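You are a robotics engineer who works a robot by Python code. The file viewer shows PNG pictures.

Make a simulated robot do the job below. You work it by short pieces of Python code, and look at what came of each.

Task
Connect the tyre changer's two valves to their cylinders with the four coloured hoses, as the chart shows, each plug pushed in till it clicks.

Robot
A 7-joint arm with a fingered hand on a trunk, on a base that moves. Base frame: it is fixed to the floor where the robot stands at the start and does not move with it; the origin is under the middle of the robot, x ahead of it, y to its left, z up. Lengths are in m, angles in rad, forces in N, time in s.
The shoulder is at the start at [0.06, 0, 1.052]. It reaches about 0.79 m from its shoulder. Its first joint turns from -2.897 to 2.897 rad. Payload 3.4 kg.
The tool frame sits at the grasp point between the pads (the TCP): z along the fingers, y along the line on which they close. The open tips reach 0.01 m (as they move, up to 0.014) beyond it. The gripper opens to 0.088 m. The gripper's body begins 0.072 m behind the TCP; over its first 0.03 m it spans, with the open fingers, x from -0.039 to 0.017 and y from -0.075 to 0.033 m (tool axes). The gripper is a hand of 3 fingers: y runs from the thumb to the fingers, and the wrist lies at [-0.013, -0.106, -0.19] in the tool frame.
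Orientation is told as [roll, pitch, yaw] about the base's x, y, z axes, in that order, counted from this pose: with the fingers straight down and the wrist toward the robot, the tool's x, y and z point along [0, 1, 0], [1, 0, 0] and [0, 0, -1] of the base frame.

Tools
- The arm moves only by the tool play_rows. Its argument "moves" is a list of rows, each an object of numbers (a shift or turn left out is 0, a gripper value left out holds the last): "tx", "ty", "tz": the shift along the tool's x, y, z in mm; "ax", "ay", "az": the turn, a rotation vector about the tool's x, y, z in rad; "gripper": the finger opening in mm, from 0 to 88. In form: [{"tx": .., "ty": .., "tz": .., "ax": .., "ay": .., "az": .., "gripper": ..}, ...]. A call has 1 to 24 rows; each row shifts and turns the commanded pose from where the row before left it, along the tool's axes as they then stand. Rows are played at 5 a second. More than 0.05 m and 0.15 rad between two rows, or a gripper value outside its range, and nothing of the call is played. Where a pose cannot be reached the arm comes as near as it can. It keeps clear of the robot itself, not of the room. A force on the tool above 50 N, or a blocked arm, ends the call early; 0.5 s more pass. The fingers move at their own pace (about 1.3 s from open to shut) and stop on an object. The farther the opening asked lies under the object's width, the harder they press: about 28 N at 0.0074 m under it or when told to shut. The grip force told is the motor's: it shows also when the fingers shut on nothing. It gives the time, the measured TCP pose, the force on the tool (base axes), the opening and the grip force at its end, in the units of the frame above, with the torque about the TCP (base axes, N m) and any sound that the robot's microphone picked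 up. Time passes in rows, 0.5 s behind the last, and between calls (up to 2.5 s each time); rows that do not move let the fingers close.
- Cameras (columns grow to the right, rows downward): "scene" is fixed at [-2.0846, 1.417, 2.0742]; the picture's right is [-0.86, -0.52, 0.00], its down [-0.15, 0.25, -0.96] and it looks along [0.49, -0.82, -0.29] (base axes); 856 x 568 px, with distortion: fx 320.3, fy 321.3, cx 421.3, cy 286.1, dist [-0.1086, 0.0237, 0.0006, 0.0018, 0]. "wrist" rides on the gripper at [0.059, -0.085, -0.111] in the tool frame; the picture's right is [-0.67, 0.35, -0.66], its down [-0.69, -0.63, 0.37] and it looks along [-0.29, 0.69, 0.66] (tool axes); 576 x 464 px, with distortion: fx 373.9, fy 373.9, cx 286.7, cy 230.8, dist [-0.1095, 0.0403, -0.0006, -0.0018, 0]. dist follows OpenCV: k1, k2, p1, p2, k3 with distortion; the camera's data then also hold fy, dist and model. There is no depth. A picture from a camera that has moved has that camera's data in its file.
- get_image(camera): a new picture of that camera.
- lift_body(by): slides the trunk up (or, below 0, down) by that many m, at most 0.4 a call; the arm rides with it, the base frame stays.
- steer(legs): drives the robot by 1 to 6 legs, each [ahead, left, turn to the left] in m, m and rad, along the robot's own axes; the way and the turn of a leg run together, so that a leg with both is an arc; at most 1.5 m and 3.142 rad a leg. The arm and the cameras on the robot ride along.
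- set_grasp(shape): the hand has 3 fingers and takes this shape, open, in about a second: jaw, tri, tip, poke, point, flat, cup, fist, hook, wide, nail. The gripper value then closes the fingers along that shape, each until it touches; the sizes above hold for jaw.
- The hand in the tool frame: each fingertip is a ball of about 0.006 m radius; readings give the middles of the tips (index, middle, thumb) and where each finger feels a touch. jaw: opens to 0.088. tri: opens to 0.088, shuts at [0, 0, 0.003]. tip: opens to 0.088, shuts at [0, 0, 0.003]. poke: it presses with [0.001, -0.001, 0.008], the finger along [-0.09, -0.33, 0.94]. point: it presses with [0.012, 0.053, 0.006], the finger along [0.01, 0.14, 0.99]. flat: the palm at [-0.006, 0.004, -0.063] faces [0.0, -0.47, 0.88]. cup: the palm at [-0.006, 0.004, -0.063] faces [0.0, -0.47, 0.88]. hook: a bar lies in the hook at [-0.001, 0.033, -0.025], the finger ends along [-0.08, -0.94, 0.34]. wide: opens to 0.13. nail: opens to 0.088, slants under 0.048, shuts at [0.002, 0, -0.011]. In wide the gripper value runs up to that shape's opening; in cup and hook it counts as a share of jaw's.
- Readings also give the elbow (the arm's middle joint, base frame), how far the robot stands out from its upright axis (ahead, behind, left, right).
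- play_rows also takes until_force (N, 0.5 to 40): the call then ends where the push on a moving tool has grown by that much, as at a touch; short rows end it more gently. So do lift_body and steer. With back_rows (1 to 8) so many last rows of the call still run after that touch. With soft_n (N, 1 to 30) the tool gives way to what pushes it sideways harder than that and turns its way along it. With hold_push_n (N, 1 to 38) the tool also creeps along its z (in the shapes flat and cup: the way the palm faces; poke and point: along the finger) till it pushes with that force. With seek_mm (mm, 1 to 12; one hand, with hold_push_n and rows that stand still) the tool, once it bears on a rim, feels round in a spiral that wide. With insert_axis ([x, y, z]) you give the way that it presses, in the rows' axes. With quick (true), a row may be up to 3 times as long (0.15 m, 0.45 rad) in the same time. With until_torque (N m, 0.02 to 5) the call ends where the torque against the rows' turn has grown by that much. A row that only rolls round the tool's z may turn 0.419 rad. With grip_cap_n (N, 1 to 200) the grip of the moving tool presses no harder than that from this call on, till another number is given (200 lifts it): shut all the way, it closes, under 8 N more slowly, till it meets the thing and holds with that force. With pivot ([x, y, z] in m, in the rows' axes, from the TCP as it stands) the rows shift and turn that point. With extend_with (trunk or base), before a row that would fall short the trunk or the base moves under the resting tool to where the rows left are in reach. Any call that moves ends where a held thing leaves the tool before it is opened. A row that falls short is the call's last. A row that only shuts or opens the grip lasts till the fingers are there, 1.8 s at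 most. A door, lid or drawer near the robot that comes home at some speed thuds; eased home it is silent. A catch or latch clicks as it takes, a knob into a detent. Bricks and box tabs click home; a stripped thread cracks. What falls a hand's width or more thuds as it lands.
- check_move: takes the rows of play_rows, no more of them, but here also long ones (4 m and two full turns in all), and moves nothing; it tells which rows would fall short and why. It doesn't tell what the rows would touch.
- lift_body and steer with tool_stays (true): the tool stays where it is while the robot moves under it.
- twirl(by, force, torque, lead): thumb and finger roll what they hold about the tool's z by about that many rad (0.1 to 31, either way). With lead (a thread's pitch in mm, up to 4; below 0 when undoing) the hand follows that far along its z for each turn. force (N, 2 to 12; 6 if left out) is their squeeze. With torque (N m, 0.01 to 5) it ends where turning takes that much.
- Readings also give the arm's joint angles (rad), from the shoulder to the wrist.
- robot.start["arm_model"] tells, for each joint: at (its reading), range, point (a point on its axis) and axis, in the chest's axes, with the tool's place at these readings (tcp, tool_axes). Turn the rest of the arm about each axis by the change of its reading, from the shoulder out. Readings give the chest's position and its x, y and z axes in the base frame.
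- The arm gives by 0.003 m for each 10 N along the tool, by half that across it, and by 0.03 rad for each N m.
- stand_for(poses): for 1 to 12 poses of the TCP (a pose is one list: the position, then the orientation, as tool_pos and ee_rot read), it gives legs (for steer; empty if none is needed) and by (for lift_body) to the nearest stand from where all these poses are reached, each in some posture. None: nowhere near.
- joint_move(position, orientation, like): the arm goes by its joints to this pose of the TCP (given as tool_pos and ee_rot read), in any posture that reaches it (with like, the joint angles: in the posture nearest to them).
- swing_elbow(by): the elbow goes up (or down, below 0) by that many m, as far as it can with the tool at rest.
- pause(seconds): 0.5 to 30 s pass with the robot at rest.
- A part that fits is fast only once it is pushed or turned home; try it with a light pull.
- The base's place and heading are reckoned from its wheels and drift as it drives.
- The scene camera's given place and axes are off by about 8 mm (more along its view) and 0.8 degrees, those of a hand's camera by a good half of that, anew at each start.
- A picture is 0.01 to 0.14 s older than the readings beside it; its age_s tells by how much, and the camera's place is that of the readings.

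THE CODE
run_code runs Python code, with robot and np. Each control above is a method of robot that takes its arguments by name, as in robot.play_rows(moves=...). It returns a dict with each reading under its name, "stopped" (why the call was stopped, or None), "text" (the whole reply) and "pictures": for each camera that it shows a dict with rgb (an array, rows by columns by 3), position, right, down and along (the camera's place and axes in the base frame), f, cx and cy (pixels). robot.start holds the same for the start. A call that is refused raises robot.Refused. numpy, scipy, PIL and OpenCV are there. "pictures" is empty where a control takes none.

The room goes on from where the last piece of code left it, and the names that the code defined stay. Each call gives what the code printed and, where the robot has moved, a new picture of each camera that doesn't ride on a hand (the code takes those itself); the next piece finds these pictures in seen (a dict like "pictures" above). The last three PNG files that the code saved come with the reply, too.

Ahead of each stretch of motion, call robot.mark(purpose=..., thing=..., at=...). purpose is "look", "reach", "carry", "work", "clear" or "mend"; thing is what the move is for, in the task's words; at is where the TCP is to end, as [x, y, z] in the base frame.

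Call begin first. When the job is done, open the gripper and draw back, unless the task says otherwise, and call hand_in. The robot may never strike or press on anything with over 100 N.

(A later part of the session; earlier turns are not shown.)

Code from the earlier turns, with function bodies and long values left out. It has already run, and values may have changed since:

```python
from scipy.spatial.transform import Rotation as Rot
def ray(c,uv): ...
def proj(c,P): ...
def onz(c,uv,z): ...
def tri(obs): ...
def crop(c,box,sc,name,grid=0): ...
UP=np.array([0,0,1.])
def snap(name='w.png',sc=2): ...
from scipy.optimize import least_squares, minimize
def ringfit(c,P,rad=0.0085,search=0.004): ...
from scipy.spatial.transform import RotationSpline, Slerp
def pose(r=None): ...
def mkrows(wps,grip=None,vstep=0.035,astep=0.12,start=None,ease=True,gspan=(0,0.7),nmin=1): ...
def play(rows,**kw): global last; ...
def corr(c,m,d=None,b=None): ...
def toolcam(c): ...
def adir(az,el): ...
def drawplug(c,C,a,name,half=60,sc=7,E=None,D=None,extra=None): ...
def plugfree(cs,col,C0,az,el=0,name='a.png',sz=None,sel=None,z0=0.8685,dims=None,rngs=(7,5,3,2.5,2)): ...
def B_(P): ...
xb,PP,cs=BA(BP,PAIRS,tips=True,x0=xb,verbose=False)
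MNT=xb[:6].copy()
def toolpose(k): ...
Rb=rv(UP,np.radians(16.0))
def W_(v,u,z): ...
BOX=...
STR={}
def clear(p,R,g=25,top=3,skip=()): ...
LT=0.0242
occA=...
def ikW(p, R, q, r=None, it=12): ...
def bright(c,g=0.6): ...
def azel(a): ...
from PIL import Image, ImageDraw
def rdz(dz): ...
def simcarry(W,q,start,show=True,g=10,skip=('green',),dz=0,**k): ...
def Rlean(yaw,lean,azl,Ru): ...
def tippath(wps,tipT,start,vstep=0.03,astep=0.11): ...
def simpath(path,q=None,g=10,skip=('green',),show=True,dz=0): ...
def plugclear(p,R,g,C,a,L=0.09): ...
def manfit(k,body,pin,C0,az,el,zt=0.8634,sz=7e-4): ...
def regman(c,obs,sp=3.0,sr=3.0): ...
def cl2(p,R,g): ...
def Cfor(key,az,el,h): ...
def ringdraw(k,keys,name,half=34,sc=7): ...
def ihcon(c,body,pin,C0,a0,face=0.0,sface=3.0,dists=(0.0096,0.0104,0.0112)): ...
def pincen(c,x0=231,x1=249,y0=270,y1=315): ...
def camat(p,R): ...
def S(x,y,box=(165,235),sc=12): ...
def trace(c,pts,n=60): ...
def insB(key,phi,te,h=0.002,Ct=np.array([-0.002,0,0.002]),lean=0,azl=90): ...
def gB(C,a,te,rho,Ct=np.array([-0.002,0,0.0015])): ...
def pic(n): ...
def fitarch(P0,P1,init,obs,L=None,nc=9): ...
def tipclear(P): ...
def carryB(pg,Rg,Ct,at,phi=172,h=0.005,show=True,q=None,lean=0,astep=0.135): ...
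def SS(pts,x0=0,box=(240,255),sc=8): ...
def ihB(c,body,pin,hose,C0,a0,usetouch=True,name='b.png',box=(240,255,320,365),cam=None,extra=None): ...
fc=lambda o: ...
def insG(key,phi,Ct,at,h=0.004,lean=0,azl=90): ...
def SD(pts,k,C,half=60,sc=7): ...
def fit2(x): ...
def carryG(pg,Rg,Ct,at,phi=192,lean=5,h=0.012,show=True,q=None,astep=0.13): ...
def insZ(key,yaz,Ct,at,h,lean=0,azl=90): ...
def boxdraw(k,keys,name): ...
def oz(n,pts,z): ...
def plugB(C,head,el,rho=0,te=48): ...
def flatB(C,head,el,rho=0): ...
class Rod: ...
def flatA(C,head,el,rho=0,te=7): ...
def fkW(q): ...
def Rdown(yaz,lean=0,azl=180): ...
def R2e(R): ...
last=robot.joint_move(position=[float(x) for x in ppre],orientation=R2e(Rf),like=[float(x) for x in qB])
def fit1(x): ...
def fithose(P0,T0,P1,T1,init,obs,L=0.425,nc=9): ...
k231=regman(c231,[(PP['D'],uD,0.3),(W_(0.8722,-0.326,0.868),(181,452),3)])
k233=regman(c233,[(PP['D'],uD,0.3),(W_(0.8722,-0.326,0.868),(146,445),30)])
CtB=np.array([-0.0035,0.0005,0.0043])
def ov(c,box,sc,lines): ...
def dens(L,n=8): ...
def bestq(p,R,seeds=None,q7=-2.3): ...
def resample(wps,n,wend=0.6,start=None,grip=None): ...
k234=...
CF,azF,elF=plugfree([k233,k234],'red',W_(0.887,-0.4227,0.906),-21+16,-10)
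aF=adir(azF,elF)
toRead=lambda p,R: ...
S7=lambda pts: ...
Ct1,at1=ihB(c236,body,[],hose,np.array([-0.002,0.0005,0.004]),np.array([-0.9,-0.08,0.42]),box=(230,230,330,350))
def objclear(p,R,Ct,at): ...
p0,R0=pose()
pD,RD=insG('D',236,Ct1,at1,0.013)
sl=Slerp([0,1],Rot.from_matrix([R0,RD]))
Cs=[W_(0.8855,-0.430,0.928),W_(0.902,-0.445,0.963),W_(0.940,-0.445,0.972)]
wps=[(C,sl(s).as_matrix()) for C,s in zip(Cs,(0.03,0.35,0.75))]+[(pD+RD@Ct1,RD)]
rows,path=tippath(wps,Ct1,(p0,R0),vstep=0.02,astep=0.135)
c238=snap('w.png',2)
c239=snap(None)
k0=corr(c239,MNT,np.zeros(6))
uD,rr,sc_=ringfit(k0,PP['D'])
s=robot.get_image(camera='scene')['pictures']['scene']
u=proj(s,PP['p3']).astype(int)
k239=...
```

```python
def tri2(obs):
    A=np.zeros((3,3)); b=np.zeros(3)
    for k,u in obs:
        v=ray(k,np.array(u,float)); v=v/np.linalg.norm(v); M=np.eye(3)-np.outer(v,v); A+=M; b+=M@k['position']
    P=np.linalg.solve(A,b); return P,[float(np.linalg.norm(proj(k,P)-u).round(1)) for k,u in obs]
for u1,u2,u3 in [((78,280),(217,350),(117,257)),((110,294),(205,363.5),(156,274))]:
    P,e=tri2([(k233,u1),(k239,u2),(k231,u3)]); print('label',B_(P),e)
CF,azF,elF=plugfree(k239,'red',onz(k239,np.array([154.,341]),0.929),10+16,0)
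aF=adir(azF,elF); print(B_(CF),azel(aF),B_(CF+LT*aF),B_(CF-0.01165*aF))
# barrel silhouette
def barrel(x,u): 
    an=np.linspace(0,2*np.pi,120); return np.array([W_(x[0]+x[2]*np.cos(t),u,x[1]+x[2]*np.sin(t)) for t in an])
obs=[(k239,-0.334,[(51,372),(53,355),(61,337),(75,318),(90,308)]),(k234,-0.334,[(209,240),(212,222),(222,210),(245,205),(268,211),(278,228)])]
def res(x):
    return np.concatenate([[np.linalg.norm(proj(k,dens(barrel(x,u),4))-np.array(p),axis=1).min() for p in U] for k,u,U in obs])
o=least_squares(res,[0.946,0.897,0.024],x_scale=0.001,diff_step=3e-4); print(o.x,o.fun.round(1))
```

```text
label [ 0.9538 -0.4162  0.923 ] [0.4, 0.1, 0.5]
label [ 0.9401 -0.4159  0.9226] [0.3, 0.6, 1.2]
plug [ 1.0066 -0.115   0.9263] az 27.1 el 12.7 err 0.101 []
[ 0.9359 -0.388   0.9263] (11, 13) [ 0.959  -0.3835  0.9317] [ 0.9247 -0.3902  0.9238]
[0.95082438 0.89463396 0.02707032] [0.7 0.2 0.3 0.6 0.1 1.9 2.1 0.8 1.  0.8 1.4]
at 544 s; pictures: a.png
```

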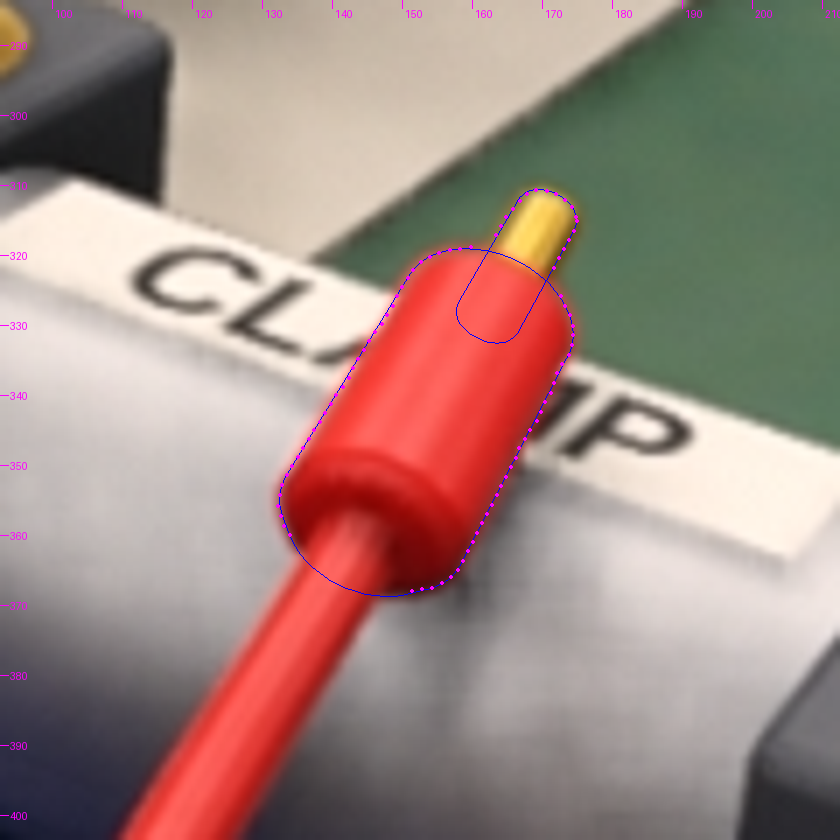

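```python
BOX.pop('cylCD',None)
STR['barrel']=(np.array([W_(0.947,-0.334,0.8973),W_(0.947,-0.364,0.8973),W_(0.947,-0.394,0.8973),W_(0.947,-0.424,0.8973)]),0.0252)
CF,azF,elF=plugfree(k239,'red',onz(k239,np.array([154.,341]),0.9275),11+16,13,sz=0.0003,z0=0.9273,name=None)
aF=adir(azF,elF); print(B_(CF),azel(aF))
for te in (36,42,48):
    for rho in (10,18,26,34):
        p,R=gB(CF,aF,te,rho,CtB); print(te,rho,fc(clear(p,R,20,4)),[(float(a),b.tolist()) for a,b in bestq(p,R,q7=-2.7)])
print('further back')
for v,el in ((0.955,5),(0.968,3),(0.98,0)):
  for te in (48,):
    for rho in (0,10,20):
        p,R=gB(W_(v,-0.389+(v-0.935)*0.2,0.9275),adir(27,el),te,rho,CtB); print(v,te,rho,fc(clear(p,R,20,4)),[(float(a),b.tolist()) for a,b in bestq(p,R,q7=-2.7)])
```

```text
plug [ 1.0056 -0.116   0.9273] az 27.5 el 11.8 err 0.127 []
[ 0.9347 -0.3887  0.9273] (11, 12)
36 10 [(-18.2, 'tray', 'cam'), (-2.9, 'barrel', 'thumb'), (0.2, 'white', 'palm'), (2.2, 'blkD', 'thumb')] [(0.44, [1.08, 1.38, 1.2, 0.98, -0.03, 1.22, -2.56])]
36 18 [(-23.1, 'tray', 'cam'), (-5.1, 'barrel', 'thumb'), (-1.6, 'blkD', 'thumb'), (5.3, 'white', 'indexP')] [(0.45, [1.01, 1.46, 1.2, 0.8, 0.04, 1.37, -2.55])]
36 26 [(-25.6, 'tray', 'cam'), (-7.1, 'barrel', 'thumb'), (-5.7, 'blkD', 'thumb'), (6.7, 'white', 'indexP')] [(0.45, [0.89, 1.56, 1.2, 0.53, 0.11, 1.56, -2.52])]
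36 34 [(-25.8, 'tray', 'cam'), (-9.0, 'barrel', 'thumb'), (-9.0, 'blkD', 'thumb'), (10.3, 'white', 'indexP')] []
42 10 [(-16.4, 'tray', 'cam'), (-5.8, 'white', 'palm'), (-3.3, 'barrel', 'thumb'), (0.5, 'blkD', 'thumb')] [(0.32, [1.15, 1.39, 1.2, 1.08, 0.04, 1.13, -2.69])]
42 18 [(-19.3, 'tray', 'cam'), (-5.5, 'barrel', 'thumb'), (-3.4, 'blkD', 'thumb'), (1.2, 'white', 'palm')] [(0.34, [1.09, 1.47, 1.2, 0.93, 0.1, 1.27, -2.66])]
42 26 [(-20.0, 'tray', 'cam'), (-7.5, 'barrel', 'thumb'), (-6.7, 'blkD', 'thumb'), (2.6, 'white', 'indexP')] [(0.37, [1.01, 1.54, 1.2, 0.74, 0.17, 1.42, -2.63])]
42 34 [(-25.8, 'tray', 'wrist'), (-10.8, 'blkD', 'thumb'), (-9.3, 'barrel', 'thumb'), (-1.6, 'table', 'cam')] [(0.4, [0.88, 1.64, 1.2, 0.47, 0.25, 1.6, -2.57])]
48 10 [(-14.1, 'tray', 'cam'), (-11.4, 'white', 'palm'), (-3.8, 'barrel', 'thumb'), (-1.5, 'blkD', 'thumb')] [(0.18, [1.2, 1.41, 1.2, 1.15, 0.11, 1.07, -2.82])]
48 18 [(-15.0, 'tray', 'cam'), (-5.9, 'barrel', 'thumb'), (-4.8, 'blkD', 'thumb'), (-4.7, 'white', 'palm')] [(0.22, [1.15, 1.48, 1.2, 1.02, 0.17, 1.2, -2.79])]
48 26 [(-18.0, 'tray', 'wrist'), (-8.0, 'blkD', 'thumb'), (-7.9, 'barrel', 'thumb'), (0.0, 'white', 'indexP')] [(0.26, [1.09, 1.55, 1.2, 0.87, 0.23, 1.33, -2.74])]
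48 34 [(-40.0, 'tray', 'wrist'), (-14.9, 'table', 'cam'), (-9.6, 'barrel', 'thumb'), (-9.0, 'blkD', 'thumb')] [(0.32, [1.01, 1.62, 1.2, 0.7, 0.3, 1.46, -2.68])]
further back
0.955 48 0 [(-6.6, 'barrel', 'index'), (-4.0, 'tray', 'cam'), (5.2, 'white', 'palm'), (8.1, 'blkD', 'thumb')] [(0.11, [0.97, 1.12, 0.8, 1.13, 0.43, 1.03, -2.89])]
0.955 48 10 [(-9.5, 'tray', 'cam'), (-4.8, 'barrel', 'thumb'), (3.3, 'blkD', 'thumb'), (10.7, 'white', 'palm')] [(0.36, [1.07, 1.41, 1.2, 0.98, 0.02, 1.13, -2.64])]
0.955 48 20 [(-10.8, 'tray', 'cam'), (-7.5, 'barrel', 'thumb'), (-2.1, 'blkD', 'thumb'), (16.3, 'white', 'palm')] [(0.39, [1.0, 1.5, 1.2, 0.8, 0.12, 1.28, -2.61])]
0.968 48 0 [(-3.6, 'barrel', 'index'), (0.5, 'tray', 'cam'), (10.4, 'blkD', 'thumb'), (10.6, 'blkC', 'index')] [(0.2, [0.91, 1.16, 0.8, 1.01, 0.37, 1.06, -2.81])]
0.968 48 10 [(-6.8, 'tray', 'cam'), (-1.2, 'barrel', 'index'), (5.5, 'blkD', 'thumb'), (16.0, 'blkC', 'index')] [(0.41, [0.98, 1.43, 1.2, 0.85, -0.01, 1.18, -2.59])]
0.968 48 20 [(-8.3, 'tray', 'cam'), (-1.5, 'barrel', 'thumb'), (0.0, 'blkD', 'thumb'), (22.0, 'blkC', 'index')] [(0.33, [0.82, 1.4, 0.8, 0.64, 0.52, 1.38, -2.67])]
0.98 48 0 [(2.0, 'barrel', 'index'), (6.9, 'tray', 'cam'), (9.2, 'blkC', 'index'), (11.7, 'yCplug', 'middle')] [(0.3, [0.83, 1.21, 0.8, 0.86, 0.3, 1.13, -2.7])]
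0.98 48 10 [(-4.3, 'tray', 'cam'), (5.2, 'barrel', 'index'), (8.0, 'blkD', 'thumb'), (15.0, 'blkC', 'index')] [(0.48, [0.87, 1.45, 1.2, 0.67, -0.05, 1.27, -2.52])]
0.98 48 20 [(-5.9, 'tray', 'cam'), (2.3, 'blkD', 'thenar'), (5.3, 'barrel', 'thumb'), (20.6, 'blkC', 'index')] []
at 544 s; pictures: none, as the robot has not moved
```

```python
print('pick')
for te in (8,15,22):
    for rho in (-8,0,8,15):
        p,R=gB(CF,aF,te,rho,np.array([-0.002,0,0.003])); print(te,rho,fc(clear(p,R,22,4)),[(float(a),b.tolist()) for a,b in bestq(p,R,q7=-2.7)])
print('regrip')
for C,h in (((0.995,-0.442,0.930),-12),((0.995,-0.455,0.930),-18),((0.99,-0.40,0.926),4)):
  for el in (0,-6):
    for rho in (-8,0,8):
        p,R=gB(W_(*C),adir(h+16,el),48,rho,CtB); print(C,el,rho,fc(clear(p,R,22,4)),[(float(a),b.tolist()) for a,b in bestq(p,R,q7=-2.7)])
```

```text
pick
8 -8 [(0.2, 'barrel', 'middle'), (11.5, 'blkD', 'thumb'), (15.4, 'blkC', 'index'), (23.1, 'white', 'palm')] [(0.58, [0.68, 1.19, 0.8, 0.66, -0.13, 1.43, -2.18])]
8 0 [(0.5, 'barrel', 'thumb'), (9.5, 'blkD', 'thumb'), (21.3, 'blkC', 'index'), (26.0, 'white', 'palm')] []
8 8 [(-2.0, 'barrel', 'thumb'), (7.0, 'blkD', 'thumb'), (26.1, 'white', 'indexP'), (26.4, 'blkC', 'index')] []
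8 15 [(-4.0, 'barrel', 'thumb'), (4.7, 'blkD', 'thumb'), (25.5, 'tray', 'cam'), (27.9, 'white', 'indexP')] []
15 -8 [(1.1, 'barrel', 'index'), (11.1, 'blkD', 'thumb'), (13.4, 'white', 'palm'), (15.3, 'blkC', 'index')] [(0.72, [0.91, 1.25, 1.2, 0.9, -0.45, 1.28, -2.13])]
15 0 [(0.2, 'barrel', 'thumb'), (9.2, 'blkD', 'thumb'), (17.0, 'white', 'palm'), (20.7, 'blkC', 'index')] [(0.58, [0.74, 1.22, 0.8, 0.67, 0.04, 1.43, -2.32])]
15 8 [(-2.2, 'barrel', 'thumb'), (6.4, 'blkD', 'thumb'), (20.2, 'white', 'indexP'), (25.7, 'blkC', 'index')] []
15 15 [(-4.3, 'barrel', 'thumb'), (3.7, 'blkD', 'thumb'), (13.8, 'tray', 'cam'), (21.5, 'white', 'indexP')] []
22 -8 [(0.3, 'barrel', 'index'), (4.5, 'white', 'palm'), (10.6, 'blkD', 'thumb'), (15.4, 'blkC', 'index')] [(0.77, [1.01, 1.22, 1.2, 1.07, -0.38, 1.13, -2.24])]
22 0 [(-0.0, 'barrel', 'thumb'), (8.4, 'blkD', 'thumb'), (8.6, 'white', 'palm'), (20.2, 'blkC', 'index')] [(0.71, [0.96, 1.3, 1.2, 0.9, -0.29, 1.28, -2.29])]
22 8 [(-2.5, 'barrel', 'thumb'), (5.7, 'blkD', 'thumb'), (14.4, 'white', 'palm'), (14.7, 'tray', 'cam')] [(0.55, [0.79, 1.27, 0.8, 0.66, 0.2, 1.45, -2.45])]
22 15 [(-4.5, 'barrel', 'thumb'), (-0.5, 'tray', 'cam'), (2.7, 'blkD', 'thumb'), (15.9, 'white', 'indexP')] []
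regrip
(0.995, -0.442, 0.93) 0 -8 [(5.3, 'blkD', 'thumb'), (14.5, 'barrel', 'indexP'), (21.2, 'tray', 'cam'), (32.9, 'rodD', 'thumb')] [(0.53, [0.92, 1.07, 0.8, 1.11, 0.2, 0.67, -2.47])]
(0.995, -0.442, 0.93) 0 0 [(3.6, 'blkD', 'thumb'), (6.4, 'tray', 'cam'), (18.7, 'barrel', 'index'), (30.3, 'rodD', 'thumb')] [(0.75, [1.07, 1.31, 1.2, 1.06, -0.24, 0.73, -2.25])]
(0.995, -0.442, 0.93) 0 8 [(-5.3, 'tray', 'cam'), (2.3, 'blkD', 'thumb'), (21.8, 'barrel', 'index'), (27.5, 'rodD', 'thumb')] [(0.41, [0.95, 1.17, 0.8, 1.01, 0.47, 0.82, -2.59])]
(0.995, -0.442, 0.93) -6 -8 [(6.3, 'blkD', 'thumb'), (16.9, 'barrel', 'index'), (33.2, 'tray', 'cam'), (33.9, 'rodD', 'thumb')] [(0.71, [0.86, 1.11, 0.8, 0.96, 0.06, 0.82, -2.29])]
(0.995, -0.442, 0.93) -6 0 [(4.4, 'blkD', 'thumb'), (17.9, 'tray', 'cam'), (20.6, 'barrel', 'index'), (31.6, 'rodD', 'thumb')] [(0.74, [0.99, 1.32, 1.2, 0.92, -0.31, 0.87, -2.13])]
(0.995, -0.442, 0.93) -6 8 [(2.7, 'blkD', 'thumb'), (3.4, 'tray', 'cam'), (23.1, 'barrel', 'index'), (28.9, 'rodD', 'thumb')] [(0.61, [0.9, 1.2, 0.8, 0.88, 0.34, 0.91, -2.39])]
(0.995, -0.455, 0.93) 0 -8 [(4.5, 'blkD', 'index'), (16.9, 'barrel', 'indexP'), (24.2, 'tray', 'cam'), (31.7, 'rodD', 'thumb')] [(0.62, [0.94, 1.04, 0.8, 1.16, 0.17, 0.57, -2.38])]
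(0.995, -0.455, 0.93) 0 0 [(6.0, 'blkD', 'index'), (10.0, 'tray', 'cam'), (20.9, 'barrel', 'indexP'), (29.2, 'rodD', 'thumb')] [(0.77, [1.11, 1.29, 1.2, 1.13, -0.29, 0.62, -2.15])]
(0.995, -0.455, 0.93) 0 8 [(-0.6, 'tray', 'cam'), (8.2, 'blkD', 'index'), (24.1, 'barrel', 'index'), (26.5, 'rodD', 'thumb')] [(0.42, [0.99, 1.14, 0.8, 1.1, 0.52, 0.7, -2.58])]
(0.995, -0.455, 0.93) -6 -8 [(5.1, 'blkD', 'index'), (19.9, 'barrel', 'index'), (32.8, 'rodD', 'thumb'), (35.2, 'tray', 'cam')] [(0.8, [0.88, 1.09, 0.8, 1.01, 0.03, 0.73, -2.2])]
(0.995, -0.455, 0.93) -6 0 [(7.3, 'blkD', 'index'), (20.2, 'tray', 'cam'), (23.0, 'barrel', 'index'), (30.4, 'rodD', 'thumb')] [(0.76, [1.03, 1.3, 1.2, 1.0, -0.36, 0.77, -2.03])]
(0.995, -0.455, 0.93) -6 8 [(6.4, 'tray', 'cam'), (9.6, 'blkD', 'index'), (25.4, 'barrel', 'index'), (27.8, 'rodD', 'thumb')] [(0.64, [0.94, 1.16, 0.8, 0.98, 0.37, 0.79, -2.37])]
(0.99, -0.4, 0.926) 0 -8 [(2.2, 'blkD', 'thumb'), (2.4, 'barrel', 'index'), (17.5, 'tray', 'cam'), (21.2, 'blkC', 'index')] [(0.35, [0.86, 1.13, 0.8, 0.99, 0.22, 0.92, -2.65])]
(0.99, -0.4, 0.926) 0 0 [(-0.7, 'blkD', 'thumb'), (3.0, 'tray', 'cam'), (6.9, 'barrel', 'index'), (23.1, 'blkC', 'index')] [(0.36, [0.85, 1.2, 0.8, 0.89, 0.3, 1.03, -2.65])]
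(0.99, -0.4, 0.926) 0 8 [(-7.3, 'tray', 'cam'), (-3.3, 'blkD', 'thumb'), (10.5, 'barrel', 'index'), (26.4, 'blkC', 'index')] [(0.53, [0.93, 1.43, 1.2, 0.76, -0.07, 1.11, -2.47])]
(0.99, -0.4, 0.926) -6 -8 [(3.4, 'blkD', 'thumb'), (4.9, 'barrel', 'index'), (21.5, 'blkC', 'index'), (29.0, 'yCplug', 'index')] [(0.68, [0.89, 1.32, 1.2, 0.84, -0.37, 1.07, -2.32])]
(0.99, -0.4, 0.926) -6 0 [(0.8, 'blkD', 'thumb'), (8.9, 'barrel', 'index'), (14.7, 'tray', 'cam'), (23.8, 'blkC', 'index')] [(0.51, [0.78, 1.25, 0.8, 0.72, 0.19, 1.14, -2.49])]
(0.99, -0.4, 0.926) -6 8 [(-2.1, 'blkD', 'thumb'), (0.2, 'tray', 'cam'), (12.0, 'barrel', 'index'), (27.4, 'blkC', 'index')] [(0.55, [0.82, 1.44, 1.2, 0.58, -0.15, 1.24, -2.35])]
at 544 s; pictures: none, as the robot has not moved
```

```python
CtP=np.array([-0.002,0,0.003])
pG,RG=gB(CF,aF,17,-5,CtP)
pH=pG-RG[:,2]*0.024+W_(0,-0.004,0.004)
rows=mkrows([(pH,RG)],grip=24,astep=0.135,gspan=(0,0.5)); print(len(rows))
q=simpath(mkrows.path,g=24,skip=())
print(robot.check_move(moves=rows)['text'][:300])
```

```text
17
[ 0.9253 -0.4472  0.9745] [ 0.99  0.98  0.44  1.23  1.22  1.03 -1.48] 0.0 0.0 dq 0.03 [(31.2, 'blkD', 'thumb'), (40.4, 'tray', 'wrist')]
[ 0.925  -0.4442  0.9733] [ 0.97  1.    0.43  1.18  1.17  1.07 -1.53] 0.0 0.0 dq 0.05 [(29.5, 'blkD', 'thumb'), (42.8, 'tray', 'wrist')]
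[ 0.9246 -0.4406  0.972 ] [ 0.95  1.02  0.42  1.12  1.12  1.12 -1.57] 0.0 0.0 dq 0.06 [(27.7, 'blkD', 'thumb'), (43.6, 'barrel', 'thumb')]
[ 0.9243 -0.4371  0.9706] [ 0.92  1.04  0.41  1.06  1.06  1.17 -1.63] 0.0 0.0 dq 0.06 [(26.0, 'blkD', 'thumb'), (41.7, 'barrel', 'thumb')]
[ 0.9239 -0.4335  0.9692] [ 0.9   1.06  0.41  1.    1.01  1.21 -1.68] 0.0 0.0 dq 0.06 [(24.5, 'blkD', 'thumb'), (39.8, 'barrel', 'thumb')]
[ 0.9235 -0.43    0.9679] [ 0.87  1.07  0.4   0.95  0.96  1.25 -1.73] 0.0 0.0 dq 0.06 [(23.2, 'blkD', 'thumb'), (38.1, 'barrel', 'thumb')]
[ 0.9232 -0.4264  0.9665] [ 0.84  1.08  0.39  0.9   0.91  1.29 -1.79] 0.0 0.0 dq 0.06 [(22.1, 'blkD', 'thumb'), (36.5, 'barrel', 'thumb')]
[ 0.9228 -0.4229  0.9652] [ 0.82  1.09  0.38  0.86  0.86  1.33 -1.86] 0.0 0.0 dq 0.06 [(21.2, 'blkD', 'thumb'), (35.0, 'barrel', 'thumb')]
[ 0.9225 -0.4193  0.9638] [ 0.79  1.09  0.37  0.83  0.81  1.36 -1.92] 0.0 0.0 dq 0.07 [(20.6, 'blkD', 'thumb'), (33.6, 'barrel', 'thumb')]
[ 0.9221 -0.4158  0.9624] [ 0.77  1.09  0.37  0.8   0.77  1.38 -1.99] 0.0 0.0 dq 0.07 [(20.1, 'blkD', 'thumb'), (32.4, 'barrel', 'thumb')]
[ 0.9217 -0.4123  0.9611] [ 0.75  1.08  0.36  0.79  0.72  1.4  -2.07] 0.0 0.0 dq 0.08 [(19.9, 'blkD', 'thumb'), (31.4, 'barrel', 'thumb')]
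[ 0.9214 -0.4087  0.9597] [ 0.72  1.06  0.35  0.8   0.68  1.41 -2.15] 0.0 0.0 dq 0.08 [(19.8, 'blkD', 'thumb'), (28.1, 'white', 'indexP')]
[ 0.921  -0.4052  0.9584] [ 0.7   1.04  0.34  0.81  0.63  1.4  -2.23] 0.0 0.0 dq 0.08 [(19.8, 'blkD', 'thumb'), (20.8, 'white', 'indexP')]
[ 0.9207 -0.4016  0.957 ] [ 0.68  1.01  0.33  0.84  0.59  1.39 -2.32] 0.0 0.0 dq 0.08 [(14.1, 'white', 'indexP'), (20.3, 'blkD', 'thumb')]
[ 0.9203 -0.3981  0.9556] [ 0.67  0.98  0.33  0.88  0.54  1.37 -2.4 ] 0.0 0.0 dq 0.09 [(8.4, 'white', 'indexP'), (21.2, 'blkD', 'thumb')]
[ 0.92   -0.3951  0.9545] [ 0.65  0.95  0.32  0.92  0.5   1.35 -2.48] 0.0 0.0 dq 0.07 [(4.6, 'white', 'indexP'), (22.5, 'blkD', 'thumb')]
[ 0.9198 -0.3935  0.9539] [ 0.64  0.93  0.32  0.94  0.48  1.33 -2.51] 0.0 0.0 dq 0.04 [(3.4, 'white', 'indexP'), (23.3, 'blkD', 'thumb')]
every row is in reach
fingertips at the last pose, as now bent (base frame): [[0.988, -0.126, 0.95], [0.999, -0.118, 0.955], [0.992, -0.121, 0.954]]
at 544 s; pictures: scene
```

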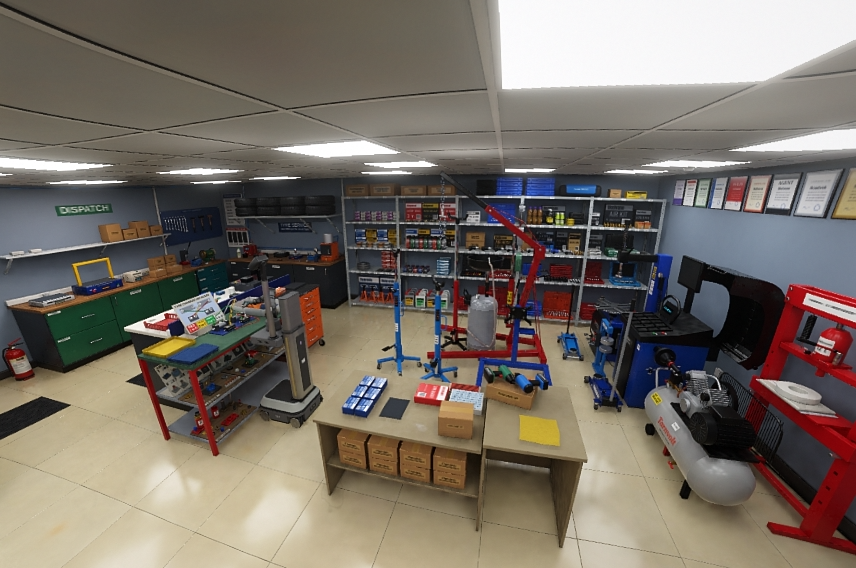

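```python
pH=pG+W_(-0.003,-0.004,0.025)
rows=mkrows([(pH,RG)],grip=24,astep=0.135,gspan=(0,0.5)); print(min(clear(p,R,24,1)[0] for p,R in mkrows.path))
robot.mark(purpose='mend',thing='red hose plug (slipped onto the cylinder)',at=[float(x) for x in pG])
play(rows)
c240=snap('w.png',2)
```

```text
(np.float64(11.9), 'white', 'indexP')
stopped None
time_s 547.8
tool_pos [1.0002, -0.1209, 0.9542]
ee_rot [-0.501, 0.09, 2.029]
contact_force [-0.2, -0.3, 0.2]
moment [0.02, 0.02, -0.03]
finger_gap 0.0225
grasp_force 0.1
fingertips [[0.0043, 0.0184, 0.0032], [-0.0097, 0.0175, 0.0028], [-0.0009, -0.0182, 0.0027]]
joint angles [0.621, 0.97, 0.319, 0.866, 0.471, 1.351, -2.487]
elbow [0.6627, -0.1954, 1.1742]
   joints allow a turn about the tool's z of: [1.571, -0.524]
   robot x, y, heading: [0.3829, -0.1507, 0.276]
   chest position: [0.3796, -0.1481, 1.0547]
at 548 s; pictures: scene, w.png
```

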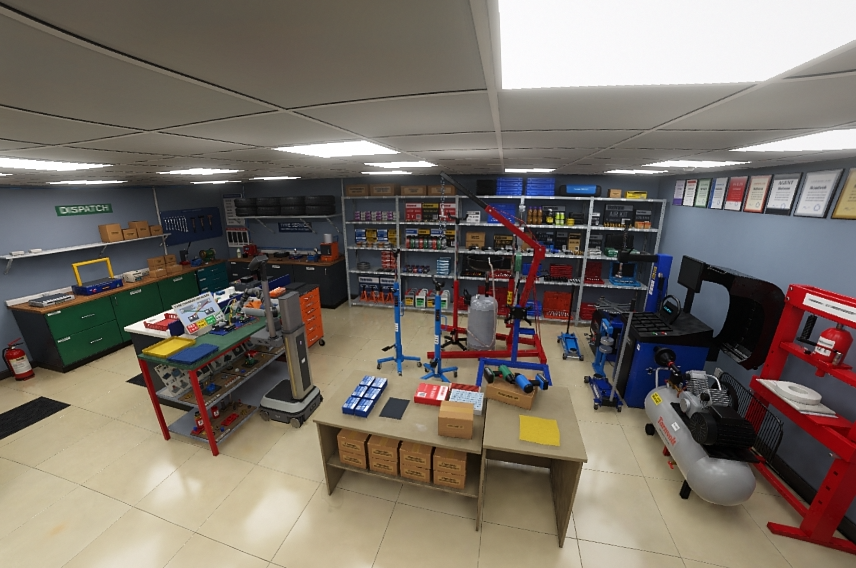

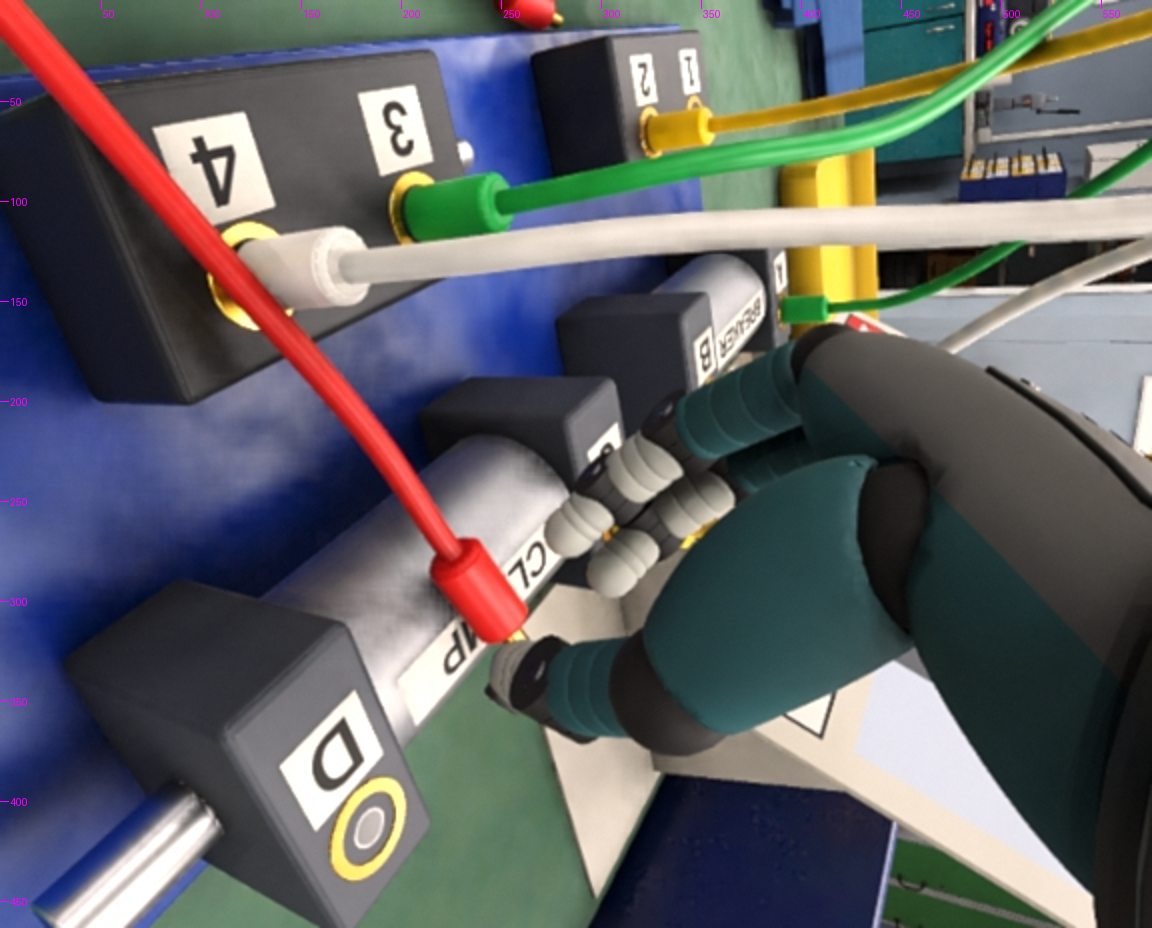

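```python
k0=corr(c240,MNT,np.zeros(6)); uD,rr,sc_=ringfit(k0,PP['D']); print(uD,rr,sc_)
print(proj(k0,PP['p4']),proj(k0,PP['p3']),proj(k0,PP['p2']))
k240=regman(c240,[(PP['D'],uD,0.3),(PP['p4'],(124.5,138),2),(PP['p3'],(207,105),1.5),(PP['p2'],(325.5,66),1.2),(W_(0.9401,-0.4159,0.9226),(198,341.5),0.8)])
k240['occ']=occA
CF,azF,elF=plugfree([k239,k240],'red',CF,azF,elF)
aF=adir(azF,elF); print(B_(CF),azel(aF))
print('N',B_(onz(k240,np.array([263.,5]),0.8685)),B_(onz(k240,np.array([280.,10]),0.8685)))
pG,RG=gB(CF,aF,17,-5,CtP); print(fc(clear(pG,RG,22,4)))
```

```text
[184.26617244 413.74245584] 9.042240395782525 10.333592299157596
[119.84171567 137.53073829] [203.99214459 106.9184085 ] [322.74639817  65.62946089]
d [-0.3 -2.  -1.5  0.2  1.4 -2.2] res [-0.3  0.6  1.  -0.1  1.2  1.4 -0.2 -0.4 -0.2 -2. ] tool-read [ 0.2 -2.2  0.7]
plug [ 1.0058 -0.1159  0.9272] az 27.3 el 11.7 err 0.176 []
[ 0.9349 -0.3886  0.9272] (11, 12)
N [ 0.8037 -0.2158  0.8685] [ 0.8078 -0.1904  0.8685]
[(1.6, 'barrel', 'index'), (10.3, 'blkD', 'thumb'), (12.5, 'white', 'palm'), (17.0, 'blkC', 'index')]
at 548 s; pictures: a.png
```

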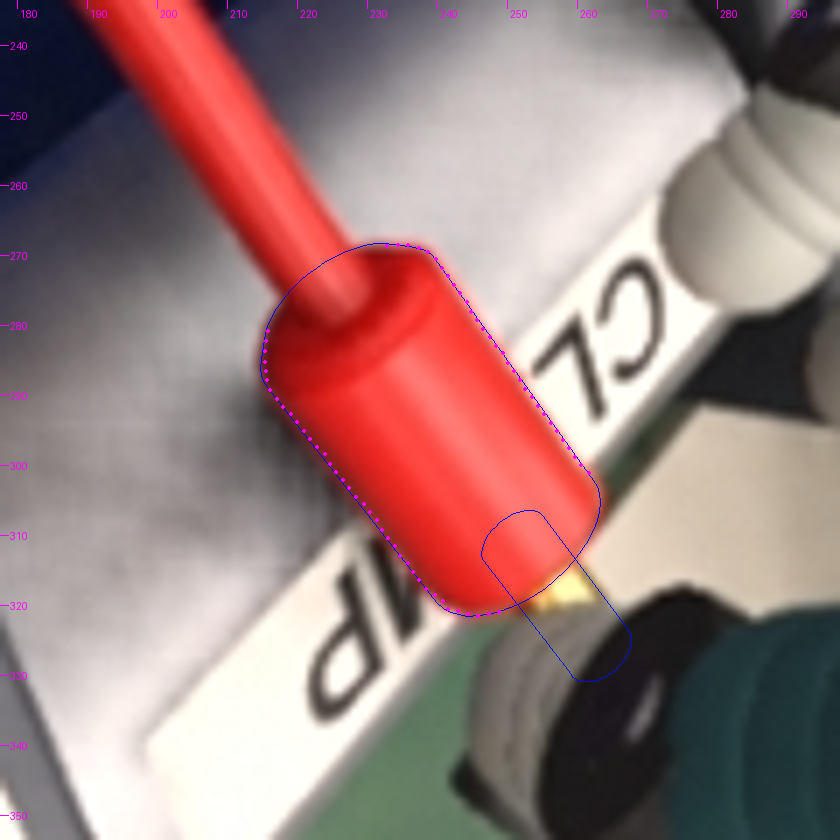

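```python
def mkread(k,c):
    pr,Rr=toolpose(k); p0,R0=pose(c['r'])
    return lambda p,R:(p0+R0@(Rr.T@(p-pr)),R0@Rr.T@R)
toRead=mkread(k240,c240)
CtP=np.array([-0.002,0,0.0025])
pG,RG=gB(CF,aF,17,-5,CtP)
rows=mkrows([toRead(pG+0.01*UP-RG[:,2]*0.002,RG),toRead(pG,RG)],grip=22,vstep=0.007,astep=0.05)
robot.mark(purpose='mend',thing='red hose plug',at=[float(x) for x in toRead(pG,RG)[0]])
play(rows,until_force=3)
c241=snap(None)
t=toolcam(c241); drawplug(bright(t),CtP,np.array([-np.cos(np.radians(17)),0,np.sin(np.radians(17))]),'b.png')
print((pose()[0]-toRead(pG,RG)[0])@Rb*1e3)
```

```text
stopped None
time_s 549.5
tool_pos [1.0017, -0.1142, 0.9291]
ee_rot [-0.503, 0.089, 2.036]
contact_force [-0.1, 0.8, 1.1]
moment [0.01, -0.01, -0.02]
finger_gap 0.0219
grasp_force 0.1
fingertips [[0.0044, 0.017, 0.0025], [-0.0095, 0.0175, 0.0027], [0.0002, -0.0175, 0.0023]]
joint angles [0.614, 1.005, 0.323, 0.888, 0.468, 1.304, -2.517]
elbow [0.6636, -0.2005, 1.1669]
   touch: [-, -, [0.0034, -0.0195, 0.0103]]
   joints allow a turn about the tool's z of: [1.396, -0.524]
   robot x, y, heading: [0.3829, -0.1507, 0.276]
   chest position: [0.3795, -0.1482, 1.0547]
[-0.27311488  0.99489931  1.36525557]
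at 550 s; pictures: scene, b.png
```

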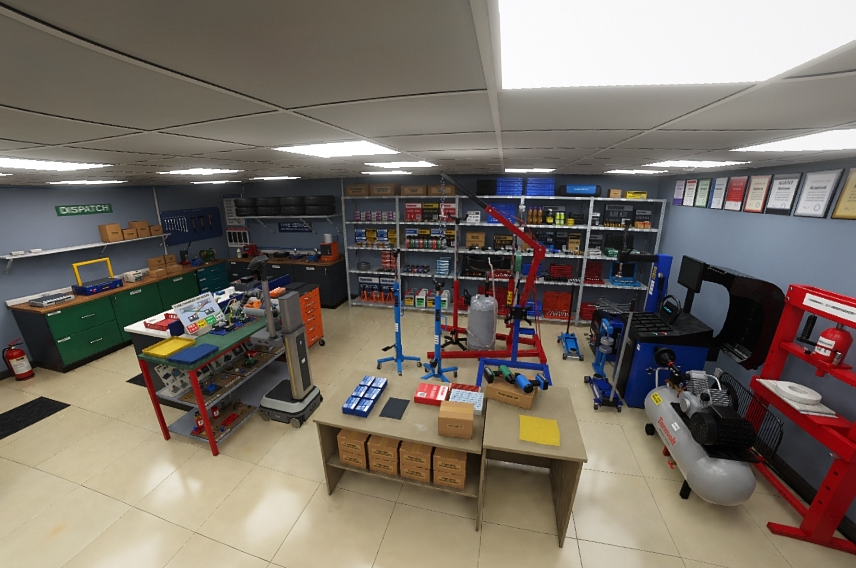

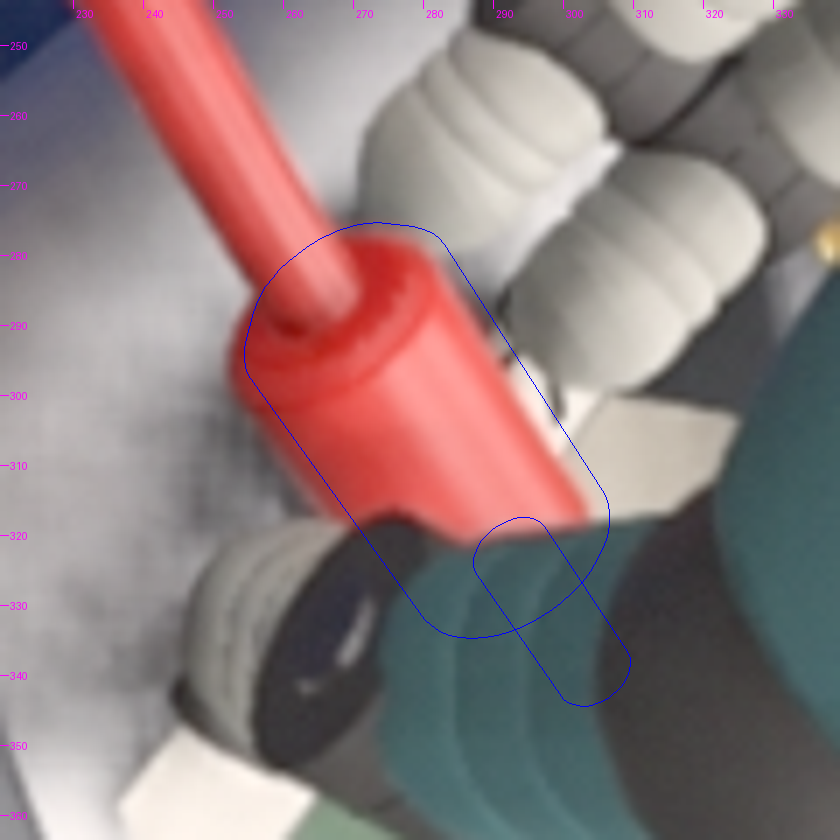

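```python
Ct1=np.array([-0.002,-0.0008,0.0034]); te1=17; at1=np.array([-np.cos(np.radians(te1)),0,np.sin(np.radians(te1))])
q=np.array(last['joint angles'])
for el in (8,14,20):
    for rho in (-5,-12):
        p,R=gB(W_(0.993,-0.444,0.938),adir(-13+16,el),te1,rho,Ct1); qq,e,er,P=ikW(p,R,q,it=60); print(el,rho,qq.round(2),round(e*1e3,1),fc(clear(p,R,12,3)),objclear(p,R,Ct1,at1))
```

```text
8 -5 [ 0.53  1.27  0.3   0.33  0.36  1.31 -2.02] 10.6 [(10.2, 'blkD', 'index'), (26.1, 'barrel', 'index'), (39.7, 'rodD', 'thumb')] (3.3, 'blkD', -0.037)
8 -12 [ 0.49  1.25  0.3   0.35  0.24  1.27 -1.98] 5.2 [(9.6, 'blkD', 'index'), (25.3, 'barrel', 'index'), (40.6, 'rodD', 'thumb')] (3.3, 'blkD', -0.037)
14 -5 [ 0.65  1.18  0.54  0.59  0.2   1.12 -2.1 ] 0.0 [(10.2, 'blkD', 'index'), (26.0, 'barrel', 'index'), (39.4, 'rodD', 'thumb')] (-0.6, 'blkD', -0.037)
14 -12 [ 0.63  1.1   0.51  0.71  0.12  1.02 -2.04] 0.0 [(9.6, 'blkD', 'index'), (25.3, 'barrel', 'index'), (40.2, 'rodD', 'thumb')] (-0.6, 'blkD', -0.037)
20 -5 [ 0.82  1.13  0.79  0.86  0.04  0.9  -2.14] 0.0 [(10.0, 'blkD', 'index'), (25.9, 'barrel', 'index'), (39.1, 'rodD', 'thumb')] (-4.3, 'blkD', -0.037)
20 -12 [ 0.78  1.05  0.71  0.95 -0.01  0.81 -2.07] 0.0 [(9.5, 'blkD', 'index'), (25.1, 'barrel', 'index'), (39.8, 'rodD', 'thumb')] (-4.3, 'blkD', -0.037)
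at 550 s; pictures: none, as the robot has not moved
```

```python
p0,R0=pose()
off=toolpose(k240)[0]-pose(c240['r'])[0]; off=0.5*off
pT,RT=gB(W_(0.992,-0.444,0.935),adir(-13+16,15),te1,-10,Ct1); pT=pT-off
sl=Slerp([0,1],Rot.from_matrix([R0,RT]))
wps=[(p0+W_(0.003,0,0.011),sl(0.03).as_matrix()),((p0+pT)/2+W_(0.002,0.004,0.013),sl(0.5).as_matrix()),(pT+W_(-0.001,0,0.006),sl(0.97).as_matrix()),(pT,RT)]
rows=mkrows(wps,vstep=0.016,astep=0.1); print(len(rows))
for p,R in mkrows.path: print(B_(p+R@Ct1),fc(clear(p,R,12,1)),objclear(p,R,Ct1,at1))
robot.mark(purpose='mend',thing='red hose plug, to a free overhang behind block D',at=[float(x) for x in pT])
play([dict(gripper=0.0)],grip_cap_n=5)
if last['finger_gap']>0.006:
    play(rows)
    c242=snap(None)
    if not last['stopped']: play([dict(gripper=22.0)])
c243=snap('w.png',2)
```

```text
8
[ 0.9364 -0.3859  0.9347] [(7.1, 'barrel', 'index')] (6.9, 'barrel', 0)
[ 0.9416 -0.3885  0.9402] [(9.7, 'barrel', 'index')] (11.3, 'barrel', 0)
[ 0.9531 -0.3984  0.9429] [(10.1, 'barrel', 'index')] (11.4, 'barrel', -0.0116)
[ 0.9651 -0.4101  0.9439] [(12.7, 'barrel', 'index')] (12.5, 'barrel', -0.0116)
[ 0.9757 -0.4232  0.9436] [(12.4, 'blkD', 'index')] (6.1, 'blkD', -0.037)
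[ 0.9857 -0.4369  0.9425] [(6.6, 'blkD', 'index')] (3.8, 'blkD', -0.037)
[ 0.9908 -0.4428  0.9407] [(9.2, 'blkD', 'index')] (1.6, 'blkD', -0.037)
[ 0.9919 -0.4429  0.9346] [(7.1, 'blkD', 'index')] (-4.5, 'blkD', -0.037)
stopped None
time_s 550.8
tool_pos [1.0011, -0.1149, 0.9291]
ee_rot [-0.503, 0.091, 2.036]
contact_force [0.0, -0.8, 2.0]
moment [0.01, -0.04, 0.0]
finger_gap 0.0094
grasp_force 4.1
fingertips [[0.0048, 0.0102, 0.0026], [-0.0086, 0.0103, 0.0029], [-0.0012, -0.0126, 0.0034]]
joint angles [0.613, 1.009, 0.321, 0.883, 0.468, 1.304, -2.515]
elbow [0.6627, -0.1994, 1.167]
   mean force: [-0.19, -0.6, 2.01]
   touch: [[0.005, 0.0073, 0.0026], [-0.0096, 0.0062, 0.0026], [-0.0008, -0.0098, 0.0056]]
   joints allow a turn about the tool's z of: [1.396, -0.524]
   robot x, y, heading: [0.3829, -0.1507, 0.276]
   chest position: [0.3795, -0.1482, 1.0547]
stopped None
time_s 552.9
tool_pos [1.0722, -0.1531, 0.9351]
ee_rot [-0.561, 0.165, 1.573]
contact_force [0.0, 0.8, 0.6]
moment [0.0, -0.04, 0.0]
finger_gap 0.0076
grasp_force 3.7
fingertips [[0.0048, 0.0102, 0.0026], [-0.0091, 0.0097, 0.0035], [0.0, -0.0122, 0.0034]]
joint angles [0.546, 1.061, 0.223, 0.745, 0.469, 1.018, -2.183]
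elbow [0.6744, -0.188, 1.1526]
   touch: [[0.0037, 0.0058, 0.0015], [-0.0088, 0.0054, 0.0033], [-0.001, -0.0082, 0.0024]]
   joints allow a turn about the tool's z of: [0.873, -0.175]
   robot x, y, heading: [0.3829, -0.1507, 0.276]
   chest position: [0.3797, -0.1481, 1.0547]
stopped None
time_s 554.5
tool_pos [1.0723, -0.1532, 0.9352]
ee_rot [-0.564, 0.165, 1.575]
contact_force [-0.8, -0.2, 0.2]
moment [0.0, -0.02, 0.01]
finger_gap 0.0195
grasp_force 0.0
fingertips [[0.0047, 0.0157, 0.0043], [-0.0093, 0.0171, 0.0032], [0.0003, -0.0176, 0.0034]]
joint angles [0.546, 1.059, 0.223, 0.747, 0.471, 1.016, -2.185]
elbow [0.6744, -0.188, 1.1526]
   mean force: [0.04, 0.09, 0.14]
   joints allow a turn about the tool's z of: [0.873, -0.175]
   robot x, y, heading: [0.3829, -0.1507, 0.276]
   chest position: [0.3797, -0.1481, 1.0547]
at 555 s; pictures: scene, w.png
```

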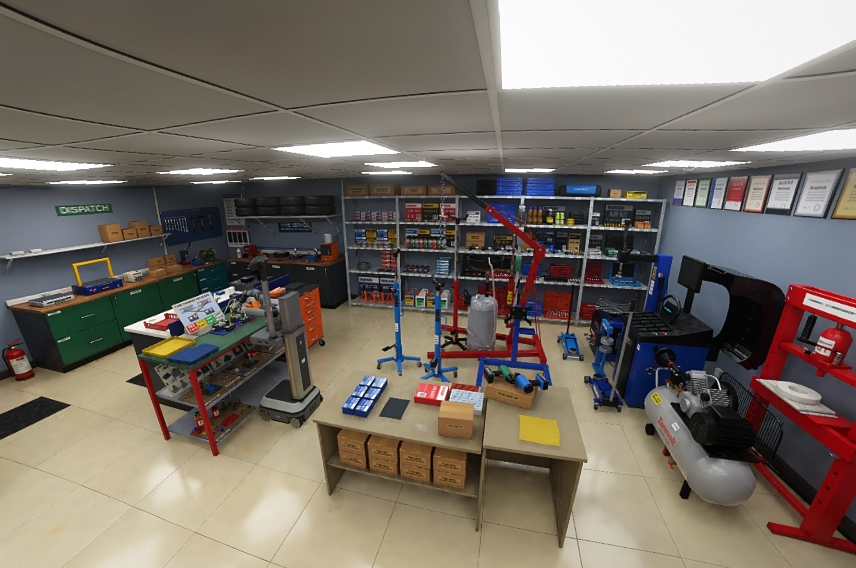

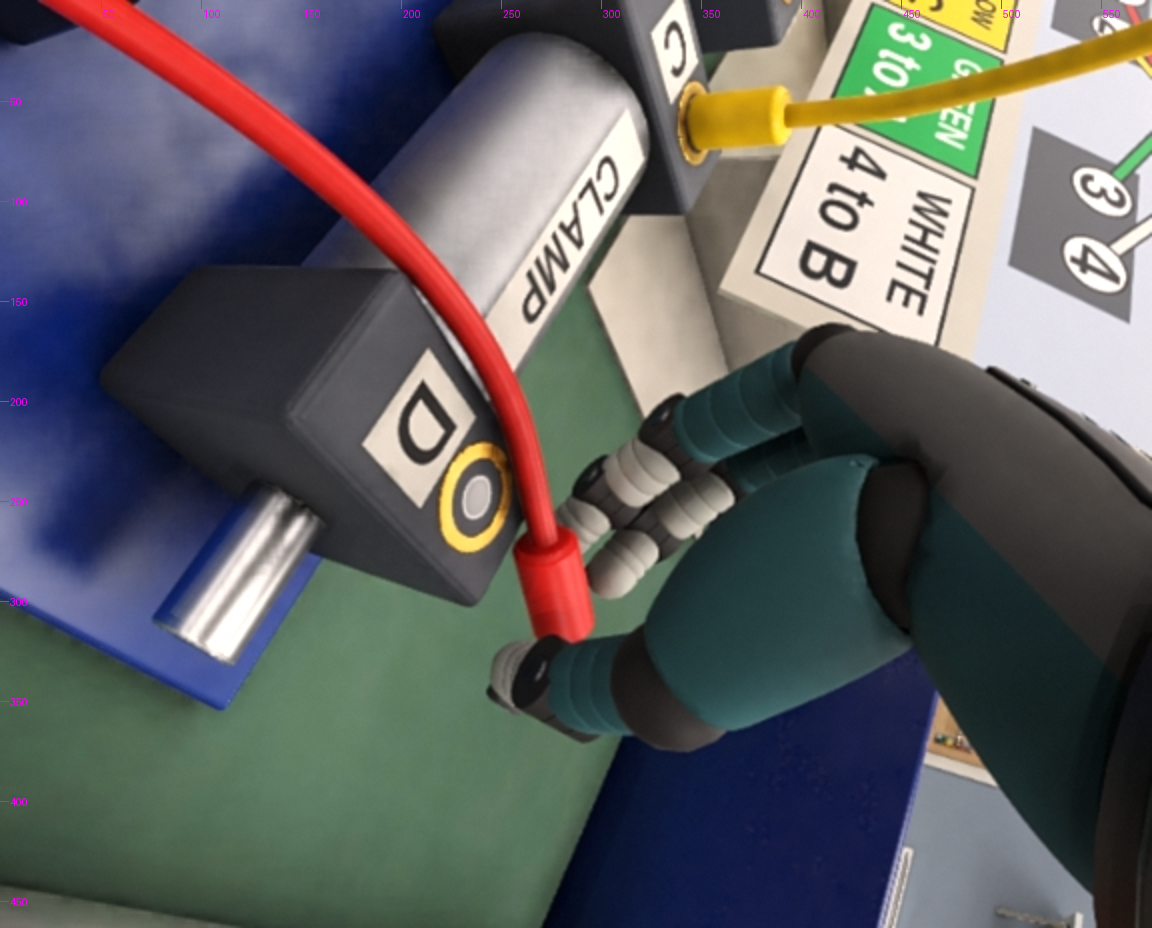

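```python
c244=snap(None)
k0=corr(c244,MNT,np.zeros(6)); uD,rr,sc_=ringfit(k0,PP['D']); print(uD,rr,sc_); print(proj(k0,PP['C']))
k244=regman(c244,[(PP['D'],uD,0.3),(PP['C'],(347,61),1.0)])
box=(225,215,325,345)
ims=[crop(bright(c),box,5,None,10) for c in (c242,c243,c244)]
im=Image.new('RGB',(1500,650)); [im.paste(a,(500*i,0)) for i,a in enumerate(ims)]; im.save('a.png')
crop(bright(c244),(235,235,315,335),10,'b.png',10)
```

```text
[238.02395556 248.47603738] 8.925917024352895 10.203817487534115
[344.72819485  58.9377913 ]
d [-1.7 -2.1 -0.4  0.4  0.4 -0.2] res [-0.1  0.   0.3 -0. ] tool-read [-0.5 -0.5  0.7]
at 555 s; pictures: a.png, b.png
```

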